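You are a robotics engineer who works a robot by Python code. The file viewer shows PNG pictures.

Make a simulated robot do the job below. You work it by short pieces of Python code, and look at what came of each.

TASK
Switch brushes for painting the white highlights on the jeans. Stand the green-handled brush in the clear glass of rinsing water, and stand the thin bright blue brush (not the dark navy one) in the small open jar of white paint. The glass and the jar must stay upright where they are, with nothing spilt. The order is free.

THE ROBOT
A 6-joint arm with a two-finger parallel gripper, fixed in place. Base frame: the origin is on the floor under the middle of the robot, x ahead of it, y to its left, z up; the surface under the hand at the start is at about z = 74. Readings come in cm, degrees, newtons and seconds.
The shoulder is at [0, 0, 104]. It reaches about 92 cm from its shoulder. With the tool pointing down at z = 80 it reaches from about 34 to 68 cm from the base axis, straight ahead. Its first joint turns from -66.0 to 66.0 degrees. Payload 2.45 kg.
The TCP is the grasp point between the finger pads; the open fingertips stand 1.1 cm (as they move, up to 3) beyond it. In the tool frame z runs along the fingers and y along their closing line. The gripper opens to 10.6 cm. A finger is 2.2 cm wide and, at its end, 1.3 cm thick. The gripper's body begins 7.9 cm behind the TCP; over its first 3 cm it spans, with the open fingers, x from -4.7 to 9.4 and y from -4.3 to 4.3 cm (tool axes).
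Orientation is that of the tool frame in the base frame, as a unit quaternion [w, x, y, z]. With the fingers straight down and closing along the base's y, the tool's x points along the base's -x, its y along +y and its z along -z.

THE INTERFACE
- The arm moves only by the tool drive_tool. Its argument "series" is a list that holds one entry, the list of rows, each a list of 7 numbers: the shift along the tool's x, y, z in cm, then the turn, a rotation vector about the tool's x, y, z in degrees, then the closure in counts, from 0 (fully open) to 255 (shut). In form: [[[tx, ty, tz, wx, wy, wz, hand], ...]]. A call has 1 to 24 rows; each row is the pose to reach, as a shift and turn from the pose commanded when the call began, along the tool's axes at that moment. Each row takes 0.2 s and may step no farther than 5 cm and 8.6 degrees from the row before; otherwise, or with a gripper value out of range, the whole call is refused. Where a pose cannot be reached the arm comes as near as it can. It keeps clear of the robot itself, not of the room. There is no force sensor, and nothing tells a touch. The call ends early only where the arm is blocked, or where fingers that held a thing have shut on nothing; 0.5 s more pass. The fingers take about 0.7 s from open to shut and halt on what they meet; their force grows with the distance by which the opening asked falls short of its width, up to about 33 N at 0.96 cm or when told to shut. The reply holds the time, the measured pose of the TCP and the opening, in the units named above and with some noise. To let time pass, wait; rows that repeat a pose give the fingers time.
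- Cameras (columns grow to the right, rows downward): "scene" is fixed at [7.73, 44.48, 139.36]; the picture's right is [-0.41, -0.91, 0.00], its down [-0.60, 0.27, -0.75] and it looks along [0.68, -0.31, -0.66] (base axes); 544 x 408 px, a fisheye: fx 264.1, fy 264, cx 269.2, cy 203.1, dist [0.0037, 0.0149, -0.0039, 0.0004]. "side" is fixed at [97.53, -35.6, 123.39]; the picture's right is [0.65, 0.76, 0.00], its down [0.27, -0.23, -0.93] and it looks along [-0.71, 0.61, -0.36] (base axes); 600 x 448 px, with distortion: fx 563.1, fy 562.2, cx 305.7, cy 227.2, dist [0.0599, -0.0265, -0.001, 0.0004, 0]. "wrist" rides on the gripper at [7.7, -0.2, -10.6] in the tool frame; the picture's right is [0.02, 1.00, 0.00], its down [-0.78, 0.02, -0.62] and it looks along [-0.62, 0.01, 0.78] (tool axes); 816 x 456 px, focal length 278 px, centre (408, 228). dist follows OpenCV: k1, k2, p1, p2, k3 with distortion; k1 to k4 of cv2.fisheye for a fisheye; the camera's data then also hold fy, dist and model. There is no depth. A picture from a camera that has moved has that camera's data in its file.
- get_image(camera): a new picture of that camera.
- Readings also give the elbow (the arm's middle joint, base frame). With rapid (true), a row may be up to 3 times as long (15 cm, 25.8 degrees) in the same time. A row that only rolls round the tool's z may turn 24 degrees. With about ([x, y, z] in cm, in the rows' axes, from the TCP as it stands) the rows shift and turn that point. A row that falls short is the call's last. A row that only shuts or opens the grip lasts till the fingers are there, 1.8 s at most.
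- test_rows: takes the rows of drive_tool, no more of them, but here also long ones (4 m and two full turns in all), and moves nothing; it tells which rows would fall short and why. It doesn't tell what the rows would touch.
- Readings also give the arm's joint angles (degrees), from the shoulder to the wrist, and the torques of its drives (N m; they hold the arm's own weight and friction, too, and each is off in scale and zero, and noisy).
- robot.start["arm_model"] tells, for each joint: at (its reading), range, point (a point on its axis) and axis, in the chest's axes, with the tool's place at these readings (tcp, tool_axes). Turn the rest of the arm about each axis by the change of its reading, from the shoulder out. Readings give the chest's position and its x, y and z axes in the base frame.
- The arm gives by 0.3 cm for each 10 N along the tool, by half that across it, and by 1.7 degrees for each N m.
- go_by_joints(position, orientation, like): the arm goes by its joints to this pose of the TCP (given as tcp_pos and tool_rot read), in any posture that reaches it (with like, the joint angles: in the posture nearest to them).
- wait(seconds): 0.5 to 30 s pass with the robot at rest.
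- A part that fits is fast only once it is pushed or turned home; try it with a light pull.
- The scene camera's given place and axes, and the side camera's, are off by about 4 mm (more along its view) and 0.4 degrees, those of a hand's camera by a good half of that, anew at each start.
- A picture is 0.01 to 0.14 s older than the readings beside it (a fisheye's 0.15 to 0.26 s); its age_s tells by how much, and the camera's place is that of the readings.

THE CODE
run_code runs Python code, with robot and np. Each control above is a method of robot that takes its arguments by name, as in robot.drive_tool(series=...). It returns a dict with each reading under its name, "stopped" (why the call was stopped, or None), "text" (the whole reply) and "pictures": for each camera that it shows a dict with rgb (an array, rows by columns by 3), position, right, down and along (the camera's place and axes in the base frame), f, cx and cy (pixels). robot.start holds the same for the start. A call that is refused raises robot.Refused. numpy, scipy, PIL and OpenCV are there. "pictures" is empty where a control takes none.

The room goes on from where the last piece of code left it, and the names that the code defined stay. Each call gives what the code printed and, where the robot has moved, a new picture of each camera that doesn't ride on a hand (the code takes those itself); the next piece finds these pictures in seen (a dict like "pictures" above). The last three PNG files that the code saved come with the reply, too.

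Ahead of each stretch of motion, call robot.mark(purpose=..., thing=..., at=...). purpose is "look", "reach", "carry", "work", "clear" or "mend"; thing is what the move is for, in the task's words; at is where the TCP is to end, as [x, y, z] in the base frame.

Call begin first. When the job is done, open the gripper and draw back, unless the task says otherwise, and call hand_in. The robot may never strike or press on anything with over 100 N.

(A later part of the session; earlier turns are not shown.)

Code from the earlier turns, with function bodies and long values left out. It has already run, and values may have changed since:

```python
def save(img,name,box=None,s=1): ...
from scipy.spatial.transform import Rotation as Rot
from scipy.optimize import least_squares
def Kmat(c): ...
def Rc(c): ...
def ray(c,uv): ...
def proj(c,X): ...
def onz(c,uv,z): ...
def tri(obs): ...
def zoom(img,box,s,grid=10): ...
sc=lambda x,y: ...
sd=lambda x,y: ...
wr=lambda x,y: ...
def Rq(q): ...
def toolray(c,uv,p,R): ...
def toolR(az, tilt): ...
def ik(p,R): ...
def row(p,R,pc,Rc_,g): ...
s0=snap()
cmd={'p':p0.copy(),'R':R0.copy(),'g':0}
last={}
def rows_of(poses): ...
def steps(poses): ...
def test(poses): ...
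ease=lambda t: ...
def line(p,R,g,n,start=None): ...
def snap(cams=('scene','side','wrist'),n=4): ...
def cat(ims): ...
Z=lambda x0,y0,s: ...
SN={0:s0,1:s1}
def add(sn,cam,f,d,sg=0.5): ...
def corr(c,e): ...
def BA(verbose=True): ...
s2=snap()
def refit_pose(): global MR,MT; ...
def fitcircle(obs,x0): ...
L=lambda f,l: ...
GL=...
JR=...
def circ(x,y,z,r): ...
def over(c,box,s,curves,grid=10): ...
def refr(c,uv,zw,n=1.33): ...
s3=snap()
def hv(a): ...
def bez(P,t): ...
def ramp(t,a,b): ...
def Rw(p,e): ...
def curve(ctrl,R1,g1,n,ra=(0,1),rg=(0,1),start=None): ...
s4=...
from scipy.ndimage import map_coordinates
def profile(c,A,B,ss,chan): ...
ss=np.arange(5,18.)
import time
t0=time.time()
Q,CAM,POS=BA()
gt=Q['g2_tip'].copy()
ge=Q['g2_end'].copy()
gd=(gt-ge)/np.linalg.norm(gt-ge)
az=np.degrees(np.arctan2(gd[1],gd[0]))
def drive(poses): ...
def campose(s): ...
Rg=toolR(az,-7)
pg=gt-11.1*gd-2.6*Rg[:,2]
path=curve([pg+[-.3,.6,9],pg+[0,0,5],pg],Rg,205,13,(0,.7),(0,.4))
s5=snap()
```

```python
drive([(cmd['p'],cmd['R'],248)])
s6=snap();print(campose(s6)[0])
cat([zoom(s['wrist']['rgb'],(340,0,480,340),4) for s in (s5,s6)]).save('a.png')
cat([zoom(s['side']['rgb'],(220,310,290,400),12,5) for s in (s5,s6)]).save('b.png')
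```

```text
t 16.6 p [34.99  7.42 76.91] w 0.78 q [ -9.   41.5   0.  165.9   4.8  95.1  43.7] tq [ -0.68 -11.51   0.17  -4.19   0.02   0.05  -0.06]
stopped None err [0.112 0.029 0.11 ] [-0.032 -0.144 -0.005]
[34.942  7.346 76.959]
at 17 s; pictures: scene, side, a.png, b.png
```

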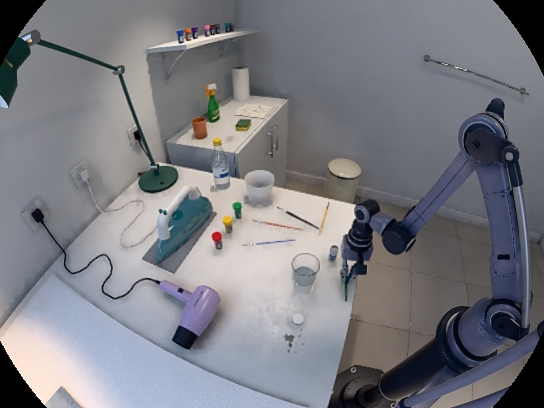

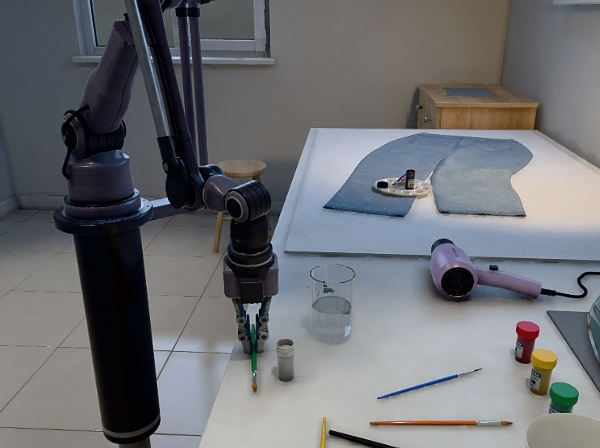

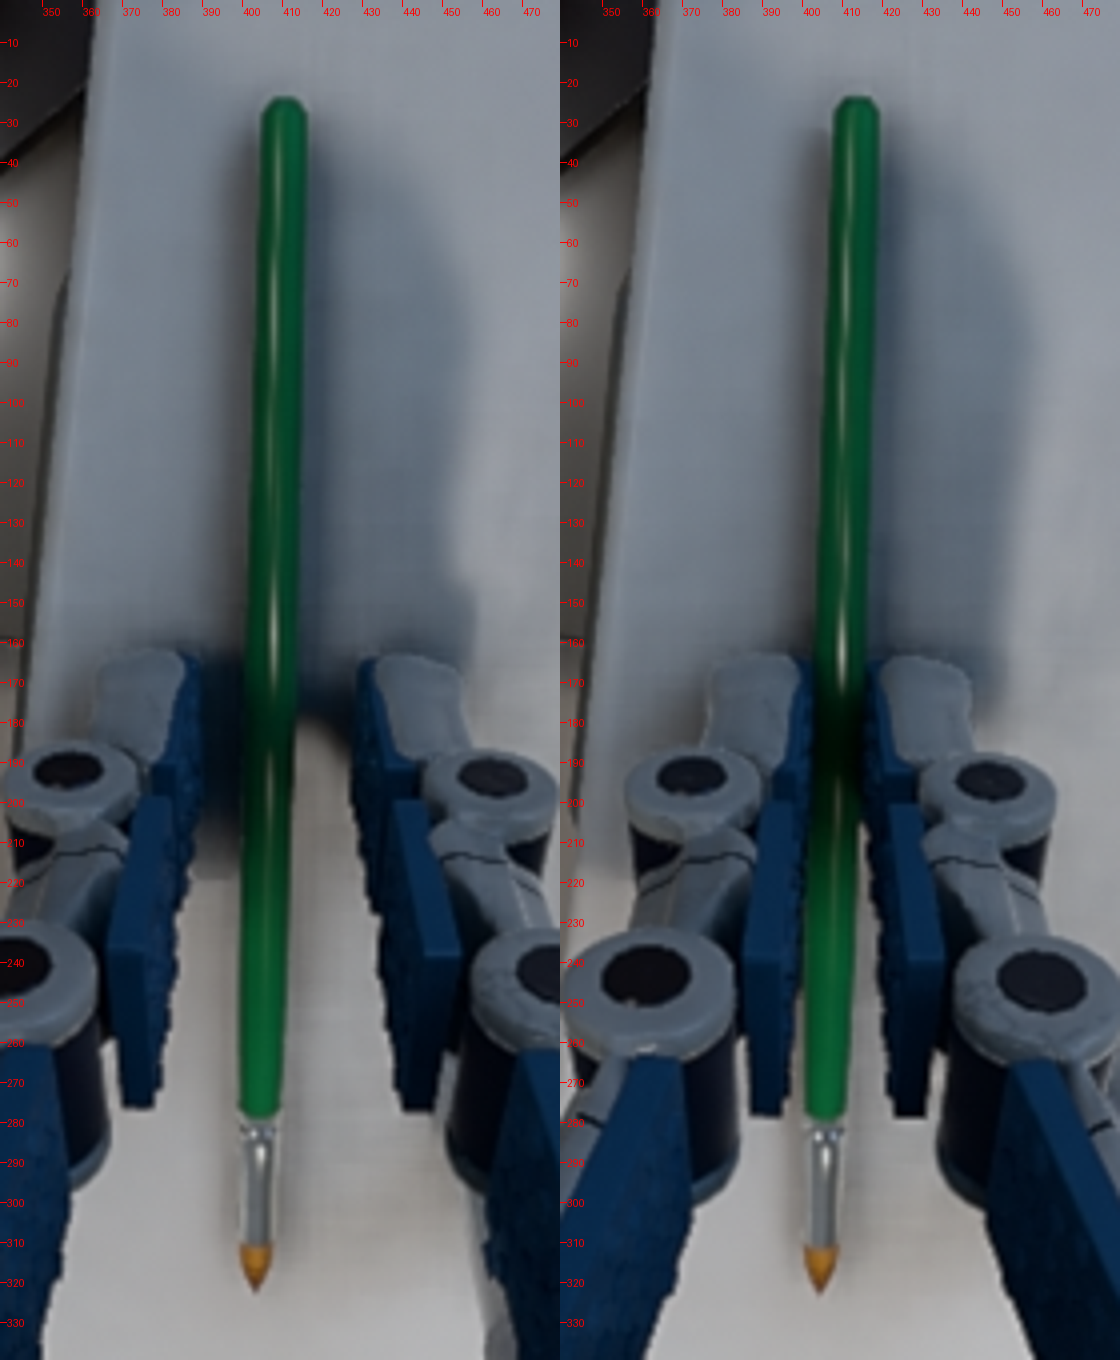

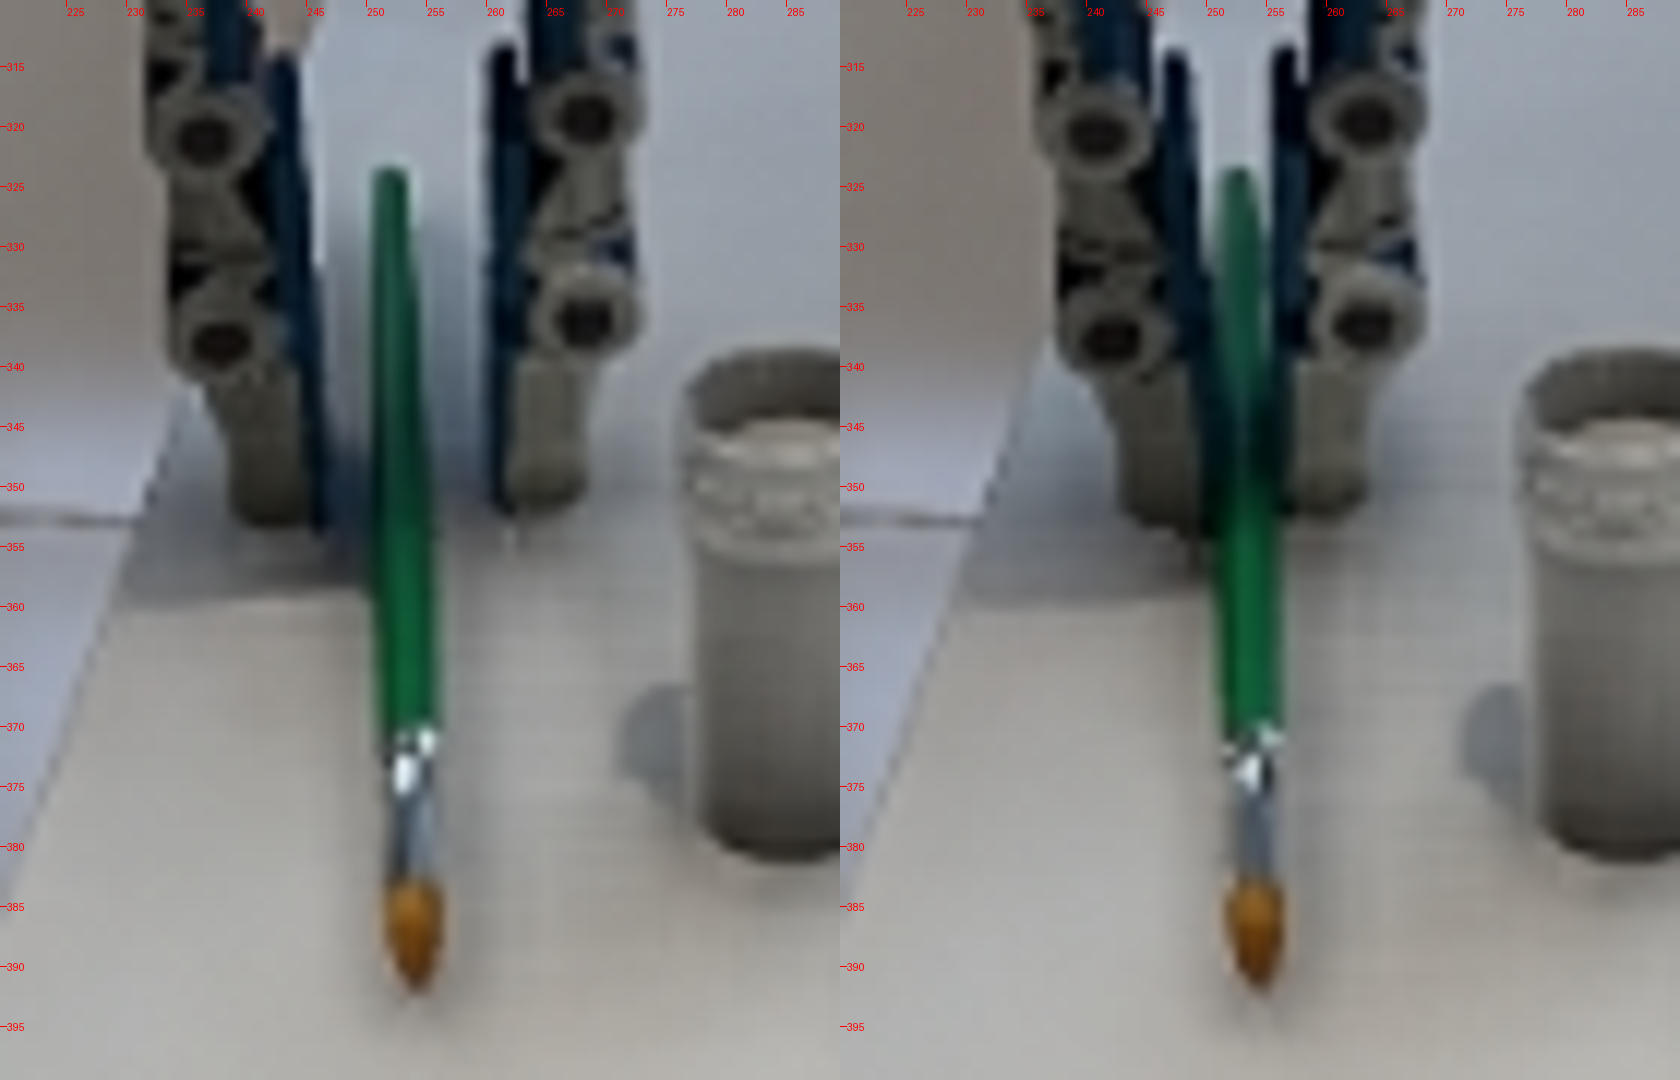

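```python
cmd['p']=cmd['p']+[0.05,0.01,0.05]
robot.mark(purpose='carry',thing='green-handled brush',at=[39.3,19.5,86.5])
drive(line(cmd['p']+[0,0,3.5],cmd['R'],248,4))
s7=snap();print(campose(s7)[0])
cat([zoom(s['wrist']['rgb'],(340,0,480,340),4) for s in (s6,s7)]).save('a.png')
```

```text
t 17.8 p [35.02  7.53 80.46] w 0.78 q [ -9.   34.2   0.  159.3   4.8  95.1  43.7] tq [ -0.58 -12.06   0.3   -5.24   0.09   0.16  -0.05]
stopped None err [0.092 0.129 0.11 ] [-0.032 -0.144 -0.005]
[34.952  7.311 80.35 ]
at 18 s; pictures: scene, side, a.png
```

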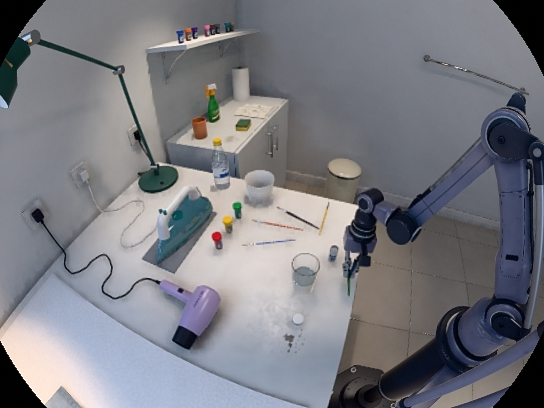

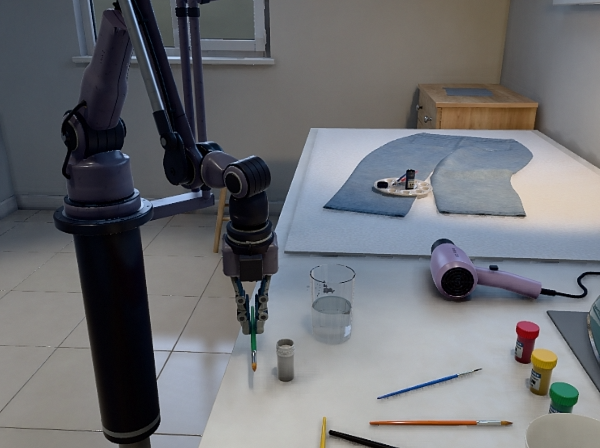

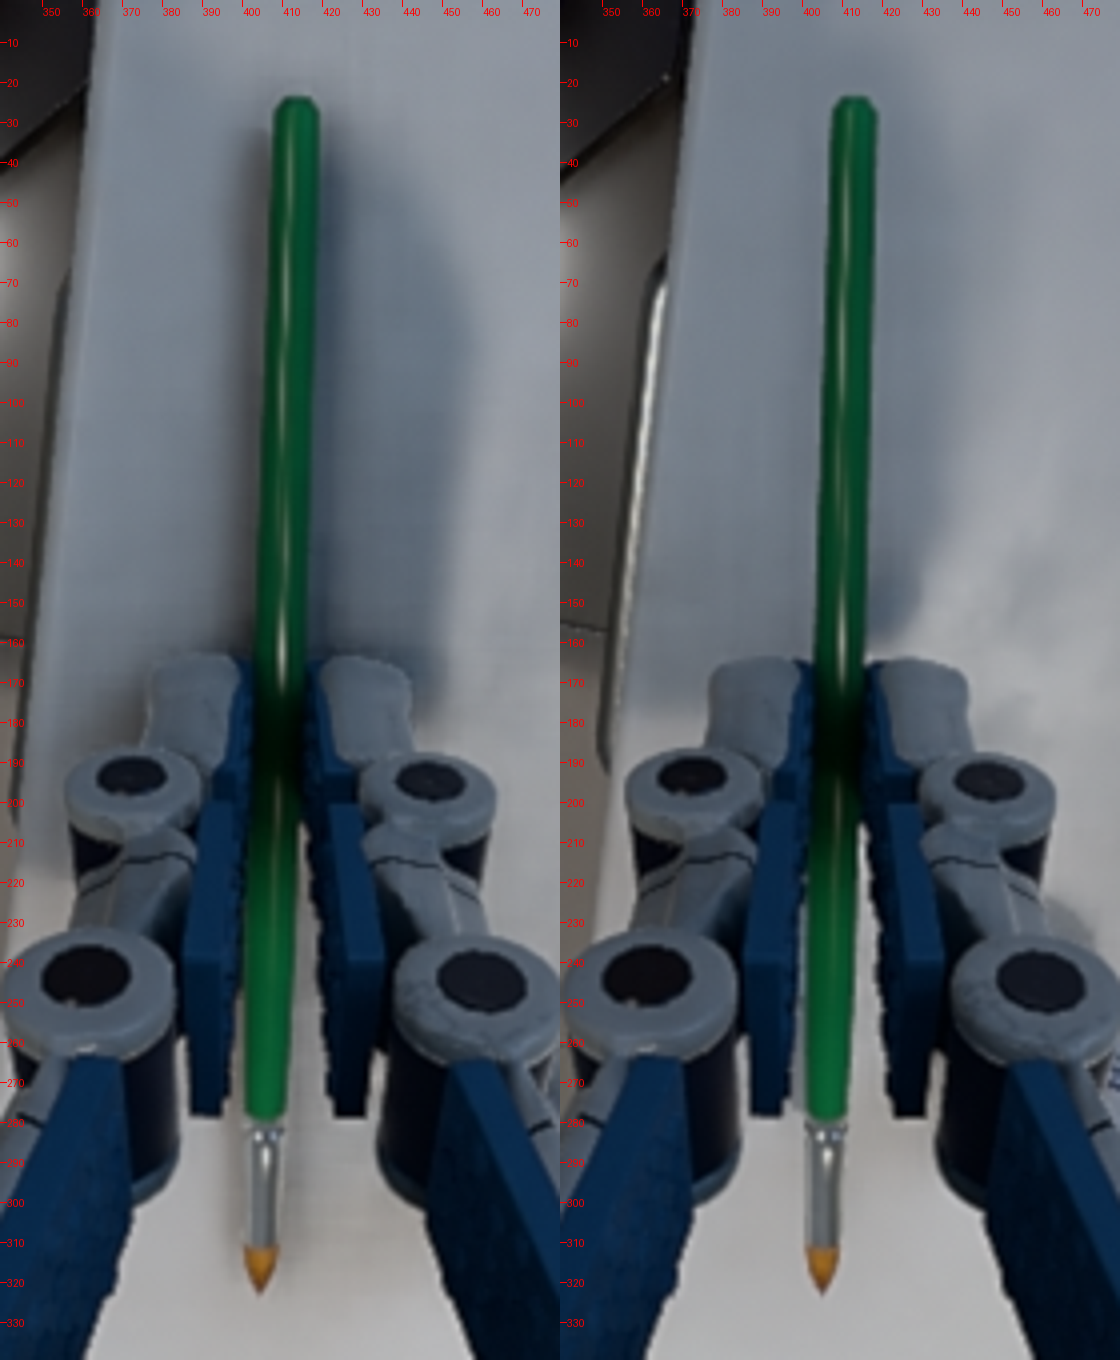

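```python
p6,R6=campose(s6);p6=(p6+s6['p'])/2
tipT=R6.T@(gt+[0,0,.08]-p6);endT=R6.T@(ge+[0,0,.08]-p6);tipT[1]=0;endT[1]=0;print(tipT,endT)
def finger_pts(w,zt=2.95):
    P=[]
    for sy in(-1,1):
        for x in(-1.2,0,1.2):
            for z in np.arange(-3.5,zt+.01,.215):
                for y in np.linspace(0,1.3 if z>.8 else 2.2,6): P.append([x,sy*(w/2+y),z])
            for z in np.arange(-8,-3.4,.3):
                for y in np.linspace(0,2.2,5): P.append([x,sy*(w/2+y+(-3.5-z)/4.5*(1-w/2)),z])
    for x in(-4.7,-3,0):
        for y in np.linspace(-4.3,4.3,9):
            for z in np.arange(-22,-7.8,1.): P.append([x,y,z+.1])
    return np.array(P)
def wall_dist(X,C,rb):
    r=np.linalg.norm(X[:,:2]-C[:2],axis=1);zz=np.minimum(X[:,2],C[2]);rw=rb+(C[3]-rb)*(zz-73.85)/(C[2]-73.85)
    return np.hypot(r-rw,X[:,2]-zz).min()
def clear(p,R,w,C,rb):
    return wall_dist(p+finger_pts(w)@R.T,C,rb),wall_dist(p+np.linspace(tipT,endT,90)@R.T,C,rb)
for haz in (108,):
 for lean in (18,22,25,27):
  for tz in (74.6,75.0,75.4,75.8):
    h=hv(haz);R=toolR(haz-180,-90+lean-7);p=np.r_[GL[:2],tz]-2.2*h-R@tipT
    print(lean,tz,p,np.round(clear(p,R,.8,GL,3.1),2),round(clear(p,R,1.8,GL,3.1)[0],2),round(clear(p,R,1.8,JR,1.2)[0],2),ik(p,R).round())
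```

```text
[-10.951   0.      1.411] [7.202 0.    3.587]
18 74.6 [39.688 18.531 85.62 ] [0.   0.93] 0.0 3.61 [  3.  64. 163.  78. 111.  86.  39.]
18 75.0 [39.688 18.531 86.02 ] [0.17 0.94] 0.03 4.0 [  3.  64. 163.  78. 111.  86.  39.]
18 75.4 [39.688 18.531 86.42 ] [0.55 0.96] 0.39 4.38 [  3.  63. 162.  78. 111.  86.  39.]
18 75.8 [39.688 18.531 86.82 ] [0.93 0.97] 0.74 4.77 [  3.  62. 162.  78. 111.  86.  39.]
22 74.6 [39.451 19.26  85.544] [0.01 0.93] 0.03 4.35 [  2.  62. 162.  74. 109.  85.  38.]
22 75.0 [39.451 19.26  85.944] [0.32 0.94] 0.13 4.74 [  2.  61. 162.  74. 109.  85.  38.]
22 75.4 [39.451 19.26  86.344] [0.68 0.96] 0.43 5.14 [  2.  60. 161.  74. 109.  85.  38.]
22 75.8 [39.451 19.26  86.744] [1.01 0.97] 0.65 5.51 [  2.  59. 161.  74. 109.  85.  38.]
25 74.6 [39.275 19.803 85.452] [0.1  0.89] 0.0 4.92 [  1.  60. 162.  71. 108.  84.  38.]
25 75.0 [39.275 19.803 85.852] [0.38 0.94] 0.16 5.31 [  1.  59. 161.  71. 108.  84.  38.]
25 75.4 [39.275 19.803 86.252] [0.63 0.96] 0.31 5.7 [  1.  58. 161.  71. 108.  84.  37.]
25 75.8 [39.275 19.803 86.652] [0.65 0.97] 0.32 6.07 [  1.  57. 160.  71. 108.  84.  37.]
27 74.6 [39.158 20.162 85.374] [0.04 0.48] 0.02 5.31 [  0.  58. 161.  69. 107.  84.  37.]
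27 75.0 [39.158 20.162 85.774] [0.05 0.66] 0.06 5.69 [  0.  57. 161.  69. 107.  84.  37.]
27 75.4 [39.158 20.162 86.174] [0.38 0.84] 0.08 6.08 [  0.  57. 160.  69. 107.  84.  37.]
27 75.8 [39.158 20.162 86.574] [0.39 0.97] 0.09 6.45 [  0.  56. 160.  69. 107.  84.  37.]
at 18 s; pictures: none, as the robot has not moved
```

```python
hg=hv(107);R1=toolR(107-180,-90+13-7)
p1=np.r_[GL[:2],87.0]+0.6*hg-R1@tipT
path=curve([cmd['p']+[0,0,14],p1+[-2,-7,2.5],p1],R1,248,18,(0.03,1))
t=robot.test_rows(series=[rows_of(path)])['text'];print(t,steps(path))
tips=np.array([p+R@tipT for p,R,g in path]);print(tips)
ok=all(tp[2]>86.5 or np.linalg.norm(tp[:2]-GL[:2])>7 for tp in tips) and all(tp[2]>82 or np.linalg.norm(tp[:2]-JR[:2])>3.5 for tp in tips)
if ok and t.startswith('every') and steps(path)[1]<8.6:
    drive(path)
    s8=snap();print(campose(s8)[0])
    save(s8['wrist']['rgb'],'a.png',None,2)
    p,R=campose(s8);cv=[p+np.linspace(tipT,endT,10)@R.T,circ(*GL)]
    cat([over(corr(s8['side'],Q['side']),(270,125,390,350),5,cv),over(corr(s8['scene'],Q['scene']),(275,180,355,305),9,cv)]).save('b.png')
```

```text
every row is in reach (np.float64(2.2808601087991285), np.float64(7.837643035969214))
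[[43.72   1.319 77.963]
 [43.529  1.158 78.79 ]
 [43.167  0.928 79.943]
 [42.668  0.768 81.289]
 [42.076  0.823 82.695]
 [41.449  1.221 84.042]
 [40.851  2.046 85.243]
 [40.337  3.329 86.236]
 [39.943  5.041 86.994]
 [39.677  7.1   87.511]
 [39.516  9.386 87.804]
 [39.422 11.758 87.901]
 [39.355 14.068 87.842]
 [39.287 16.178 87.673]
 [39.211 17.97  87.45 ]
 [39.133 19.344 87.228]
 [39.074 20.22  87.062]
 [39.05  20.527 87.   ]]
t 21.9 p [39.15 20.19 98.17] w 0.78 q [  1.5  45.6   0.  151.9  83.8 108.6  87.9] tq [ -0.66 -15.29   0.41  -5.89   1.34   0.02  -0.05]
stopped None err [ 0.024 -0.09   0.131] [ 0.053  0.078 -0.046]
[39.138 20.165 98.064]
at 22 s; pictures: scene, side, a.png, b.png
```

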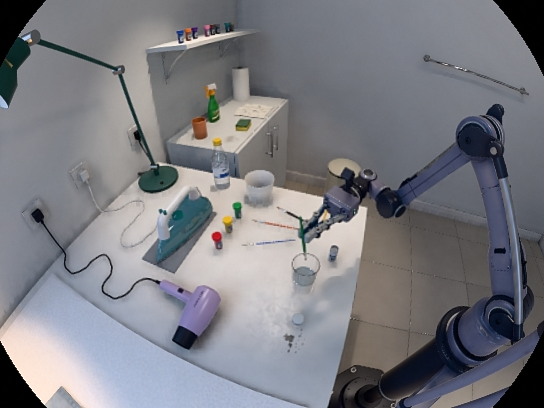

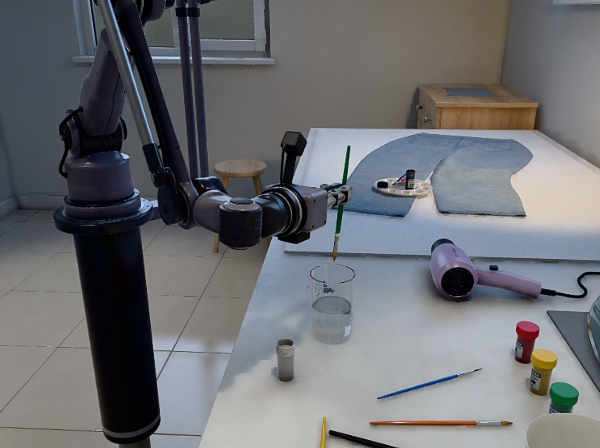

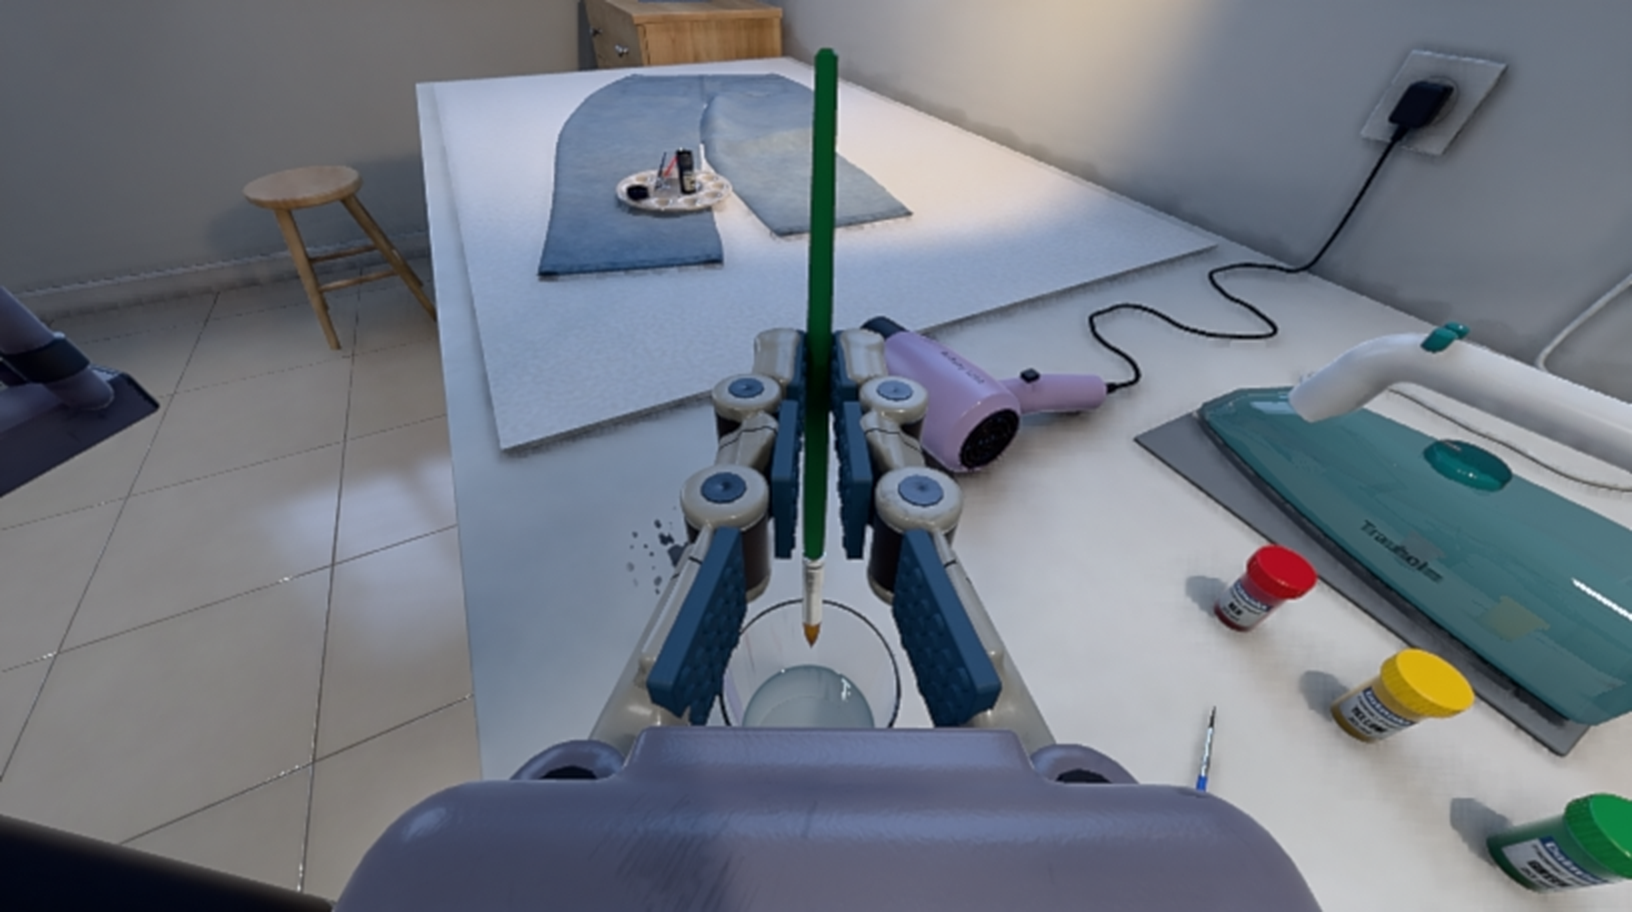

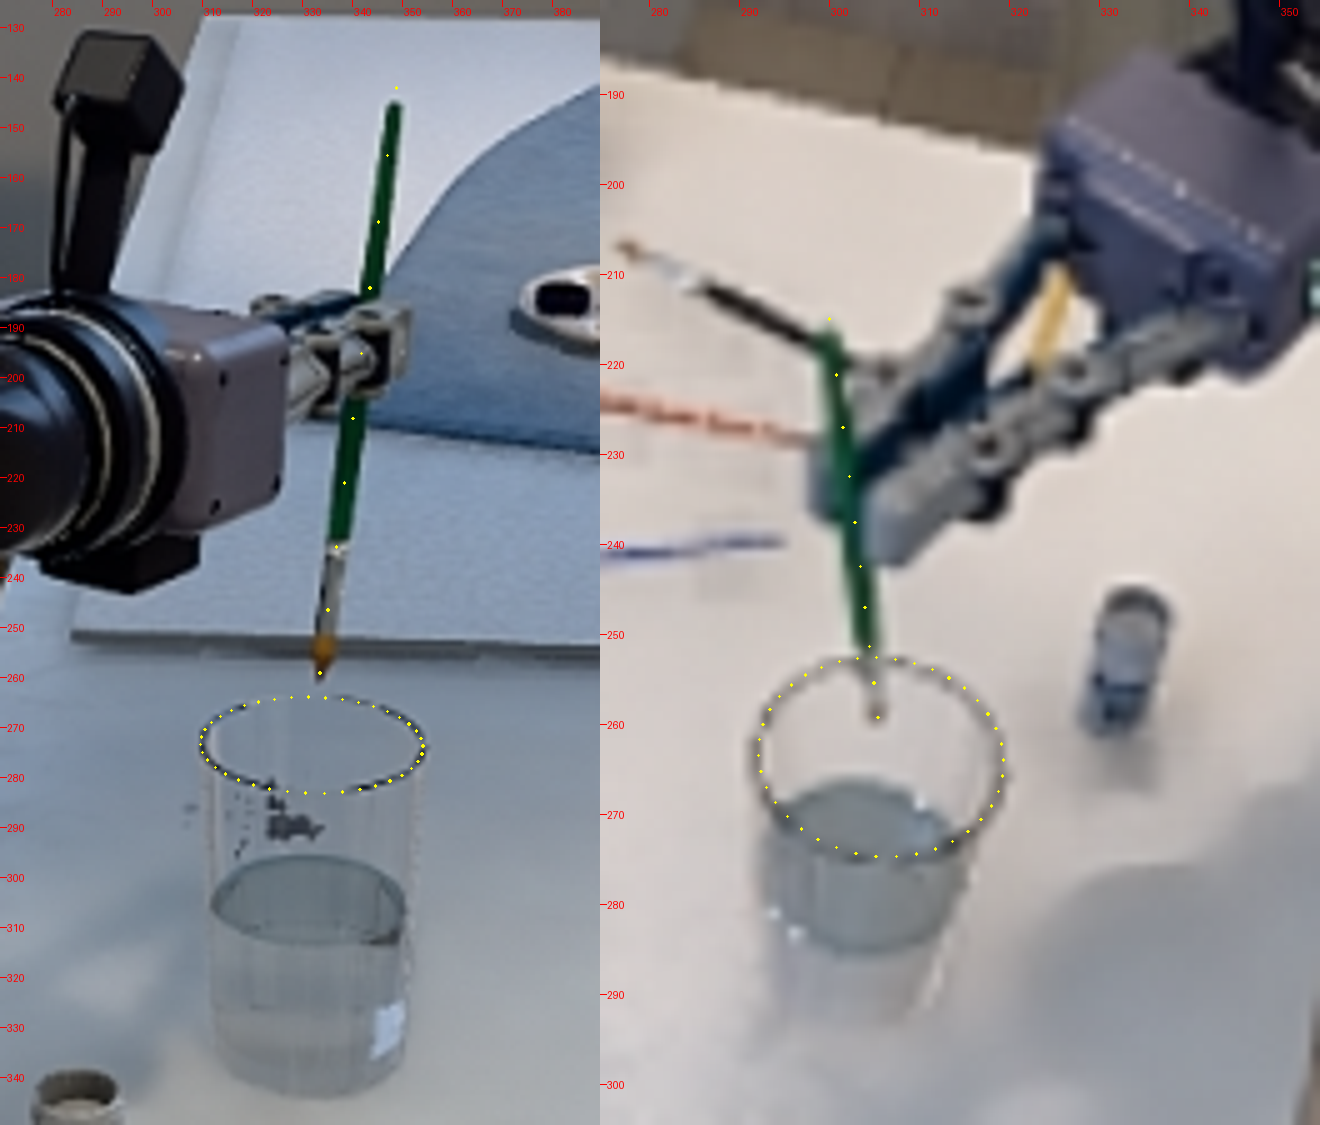

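```python
def wcam(s,e):
    p,R=campose(s);dR=Rot.from_rotvec(e[3:],degrees=True).as_matrix();cc=corr(s['wrist'],Q['wrist'])
    cc['position']=p+e[:3]+dR@(cc['position']-p)
    for a in ['right','down','along']:cc[a]=dR@cc[a]
    return cc,p+e[:3],dR@R
def cdist(c,C,uvs):
    t=np.linspace(0,2*np.pi,1440);pts=proj(c,np.c_[C[0]+C[3]*np.cos(t),C[1]+C[3]*np.sin(t),np.full_like(t,C[2])]);out=[]
    for uv in uvs:
        i=np.argmin(np.linalg.norm(pts[:-1]-uv,axis=1));d=pts[i+1]-pts[i];d/=np.linalg.norm(d);v=uv-pts[i];out.append(d[0]*v[1]-d[1]*v[0])
    return np.array(out)
SD=corr(s8['side'],Q['side']);SC=corr(s8['scene'],Q['scene'])
def f(x):
    c,p,R=wcam(s8,x[:6]);a=p+R@x[6:9];b=p+R@x[9:12]
    return np.r_[cdist(c,GL,L(Z(0,0,2),[(808,600),(899,690),(721,695),(870,624),(750,622)])),proj(c,Q['b_tip'])[0]-[607,352],proj(c,Q['b_fer'])[0]-[601.3,390.3],
      proj(c,a)[0]-[405.5,323.7],proj(c,b)[0]-[413.6,24.5],
      proj(SD,a)[0]-Z(270,125,5)(320,685),proj(SD,b)[0]-Z(270,125,5)(394,102),proj(SC,a)[0]-Z(275-600/9,180,9)(878,724),proj(SC,b)[0]-Z(275-600/9,180,9)(827,334),x[:3]/.4*.5,x[3:6]/.6*.5]
so=least_squares(f,np.r_[np.zeros(6),tipT,endT]);print(so.x,so.fun)
E8=so.x[:6]
over(wcam(s8,np.zeros(6))[0],(330,260,650,420),5,[circ(*GL),np.array([Q['b_tip'],Q['b_fer']])]).save('a.png')
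```

```text
[  0.09   -0.238  -0.182   0.046  -0.056   0.351 -11.144   0.01    1.566   6.933   0.016   3.838] [ 0.23   0.061 -0.227 -0.033  0.336  0.254  1.705 -0.17  -1.744  0.071 -0.117 -0.029 -0.074 -0.222  0.174  0.255  0.33   0.059 -0.105  0.229  0.046  0.113
 -0.297 -0.228  0.038 -0.047  0.293]
at 22 s; pictures: a.png
```

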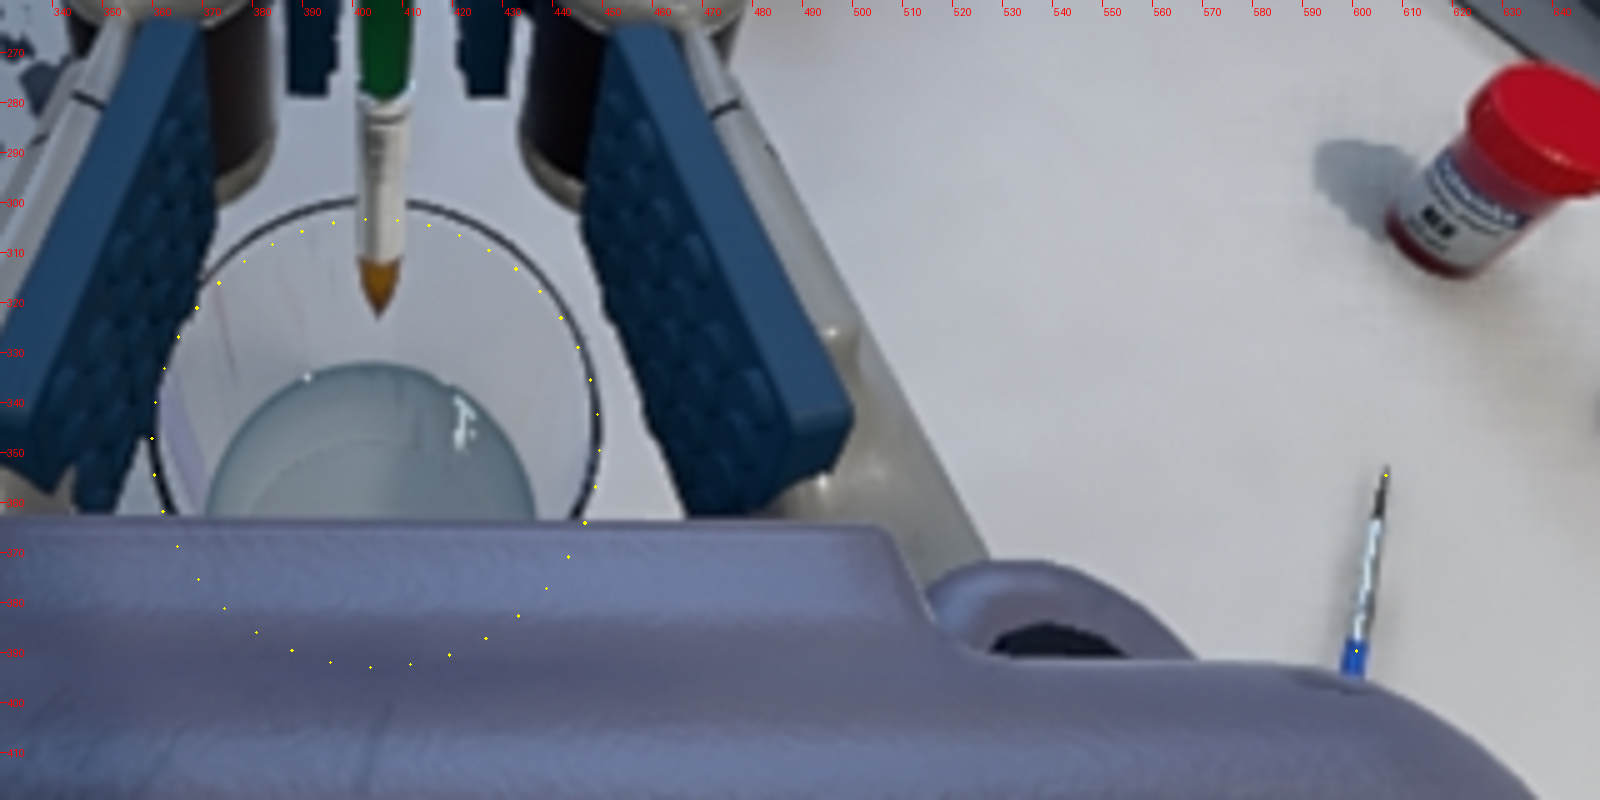

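```python
cmd['p']=(cmd['p']+campose(s8)[0]+s8['p'])/3
R2=toolR(107-180,-90+21-7);p2=np.r_[GL[:2],75.55]-2.15*hg-R2@tipT
print(clear(p2,R2,.8,GL,3.1),clear(p2,R2,1.6,GL,3.1))
p2=p2-E8[:3]
path=line(p2,R2,248,11);test(path)
print([round(clear(p+E8[:3],R,.8,GL,3.1)[1],2) for p,R,g in path])
robot.mark(purpose='carry',thing='green-handled brush',at=[float(v) for v in p2])
drive(path)
s9=snap();print(campose(s9)[0])
save(s9['wrist']['rgb'],'a.png',None,2)
cv=[circ(*GL)]
cat([over(corr(s9['side'],Q['side']),(250,200,390,390),5,cv),over(corr(s9['scene'],Q['scene']),(275,205,355,305),9,cv)]).save('b.png')
```

```text
(np.float64(0.7957533258781789), np.float64(1.0111494174598885)) (np.float64(0.5977413718908514), np.float64(1.0111494174598885))
11 (np.float64(1.5537522982523195), np.float64(1.0879038317054934)) every row is in reach
[np.float64(3.74), np.float64(3.6), np.float64(3.33), np.float64(2.99), np.float64(2.62), np.float64(2.23), np.float64(1.86), np.float64(1.53), np.float64(1.26), np.float64(1.08), np.float64(1.01)]
t 24.4 p [39.51 19.55 86.69] w 0.78 q [  1.9  60.2   0.  162.4  75.6 108.3  85.3] tq [ -0.34 -15.1    0.7   -4.33   1.33   0.26  -0.06]
stopped None err [ 0.12   0.191 -0.01 ] [-0.091  0.288 -0.031]
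[39.336 19.36  86.562]
at 24 s; pictures: scene, side, a.png, b.png
```

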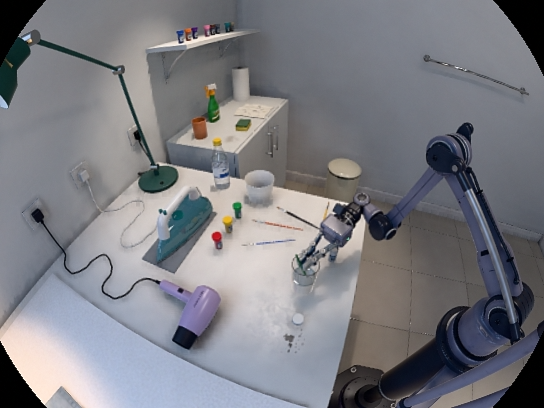

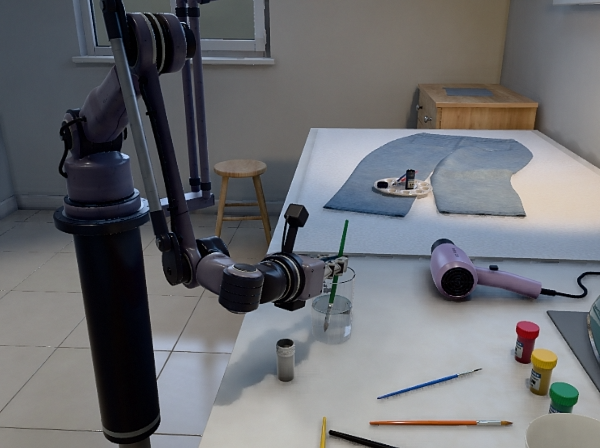

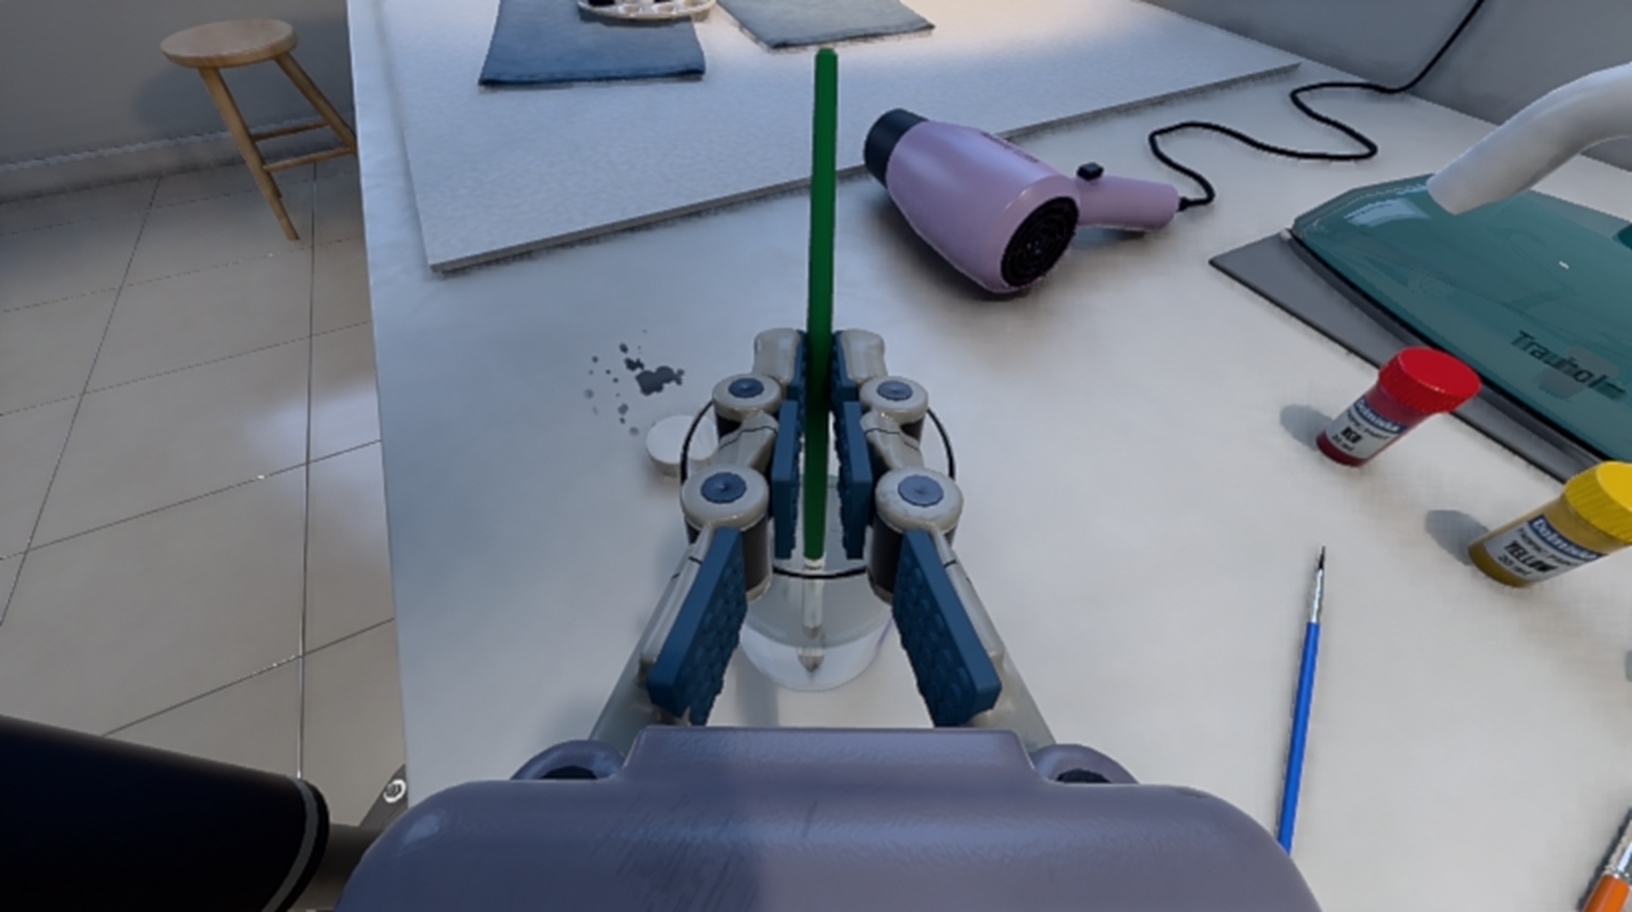

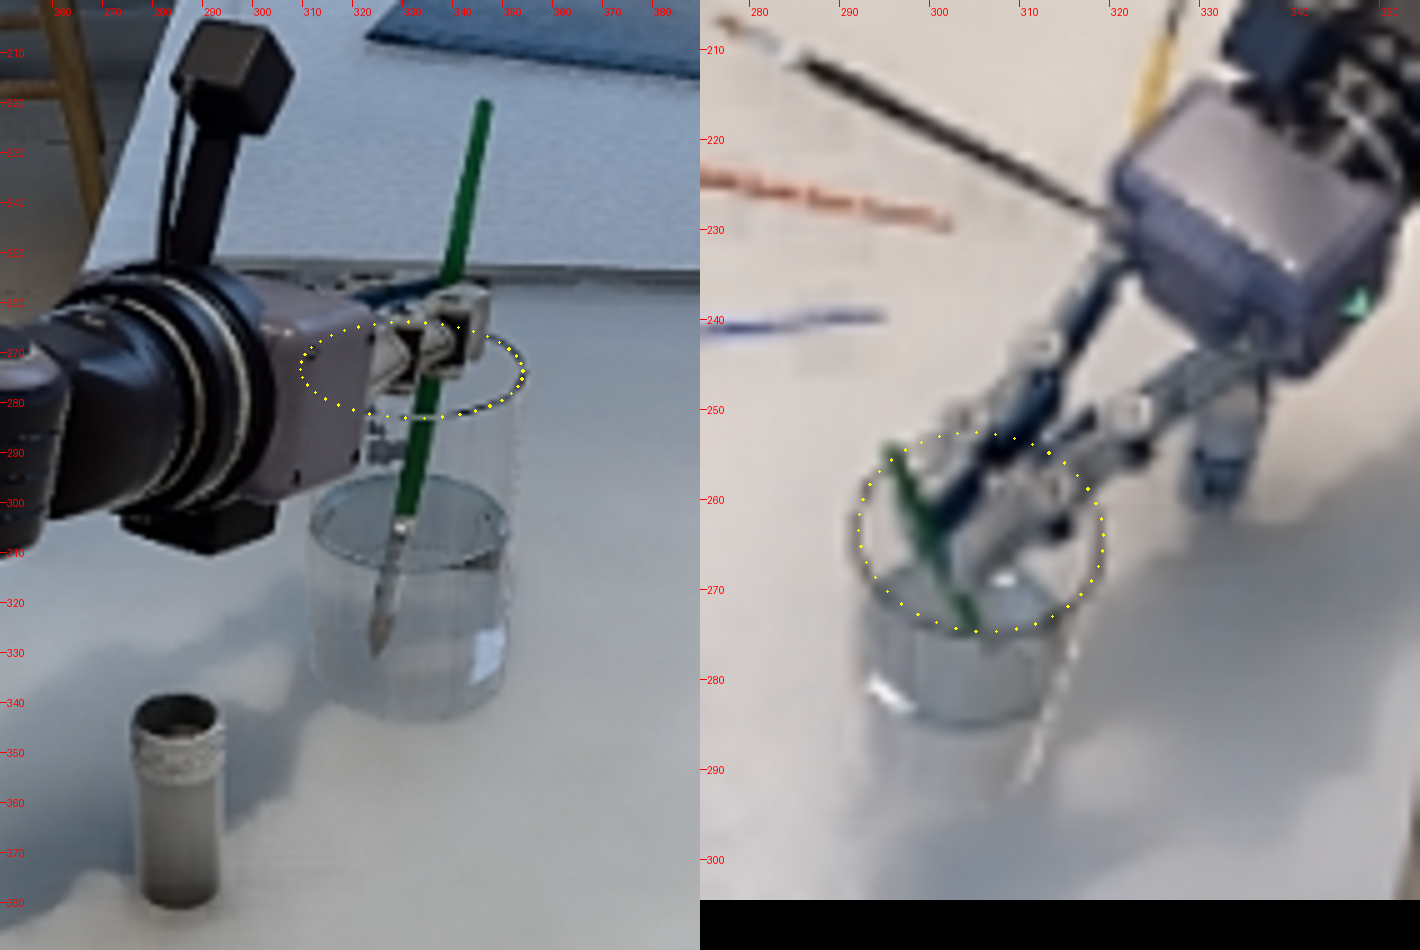

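```python
robot.mark(purpose='clear',thing='green-handled brush',at=[float(v) for v in cmd['p']-5*hg+[0,0,5]])
drive([(cmd['p'],cmd['R'],215)])
s10=snap()
save(s10['wrist']['rgb'],'a.png',None,2)
cat([over(corr(s10['side'],Q['side']),(250,200,390,390),5,cv),over(corr(s10['scene'],Q['scene']),(275,205,355,305),9,cv)]).save('b.png')
```

```text
t 24.9 p [39.5  19.54 86.68] w 1.67 q [  1.9  60.2   0.  162.4  75.6 108.3  85.3] tq [ -0.69 -15.37   0.42  -4.46   1.4    0.16  -0.04]
stopped None err [ 0.11   0.181 -0.02 ] [-0.091  0.288 -0.031]
at 25 s; pictures: scene, side, a.png, b.png
```

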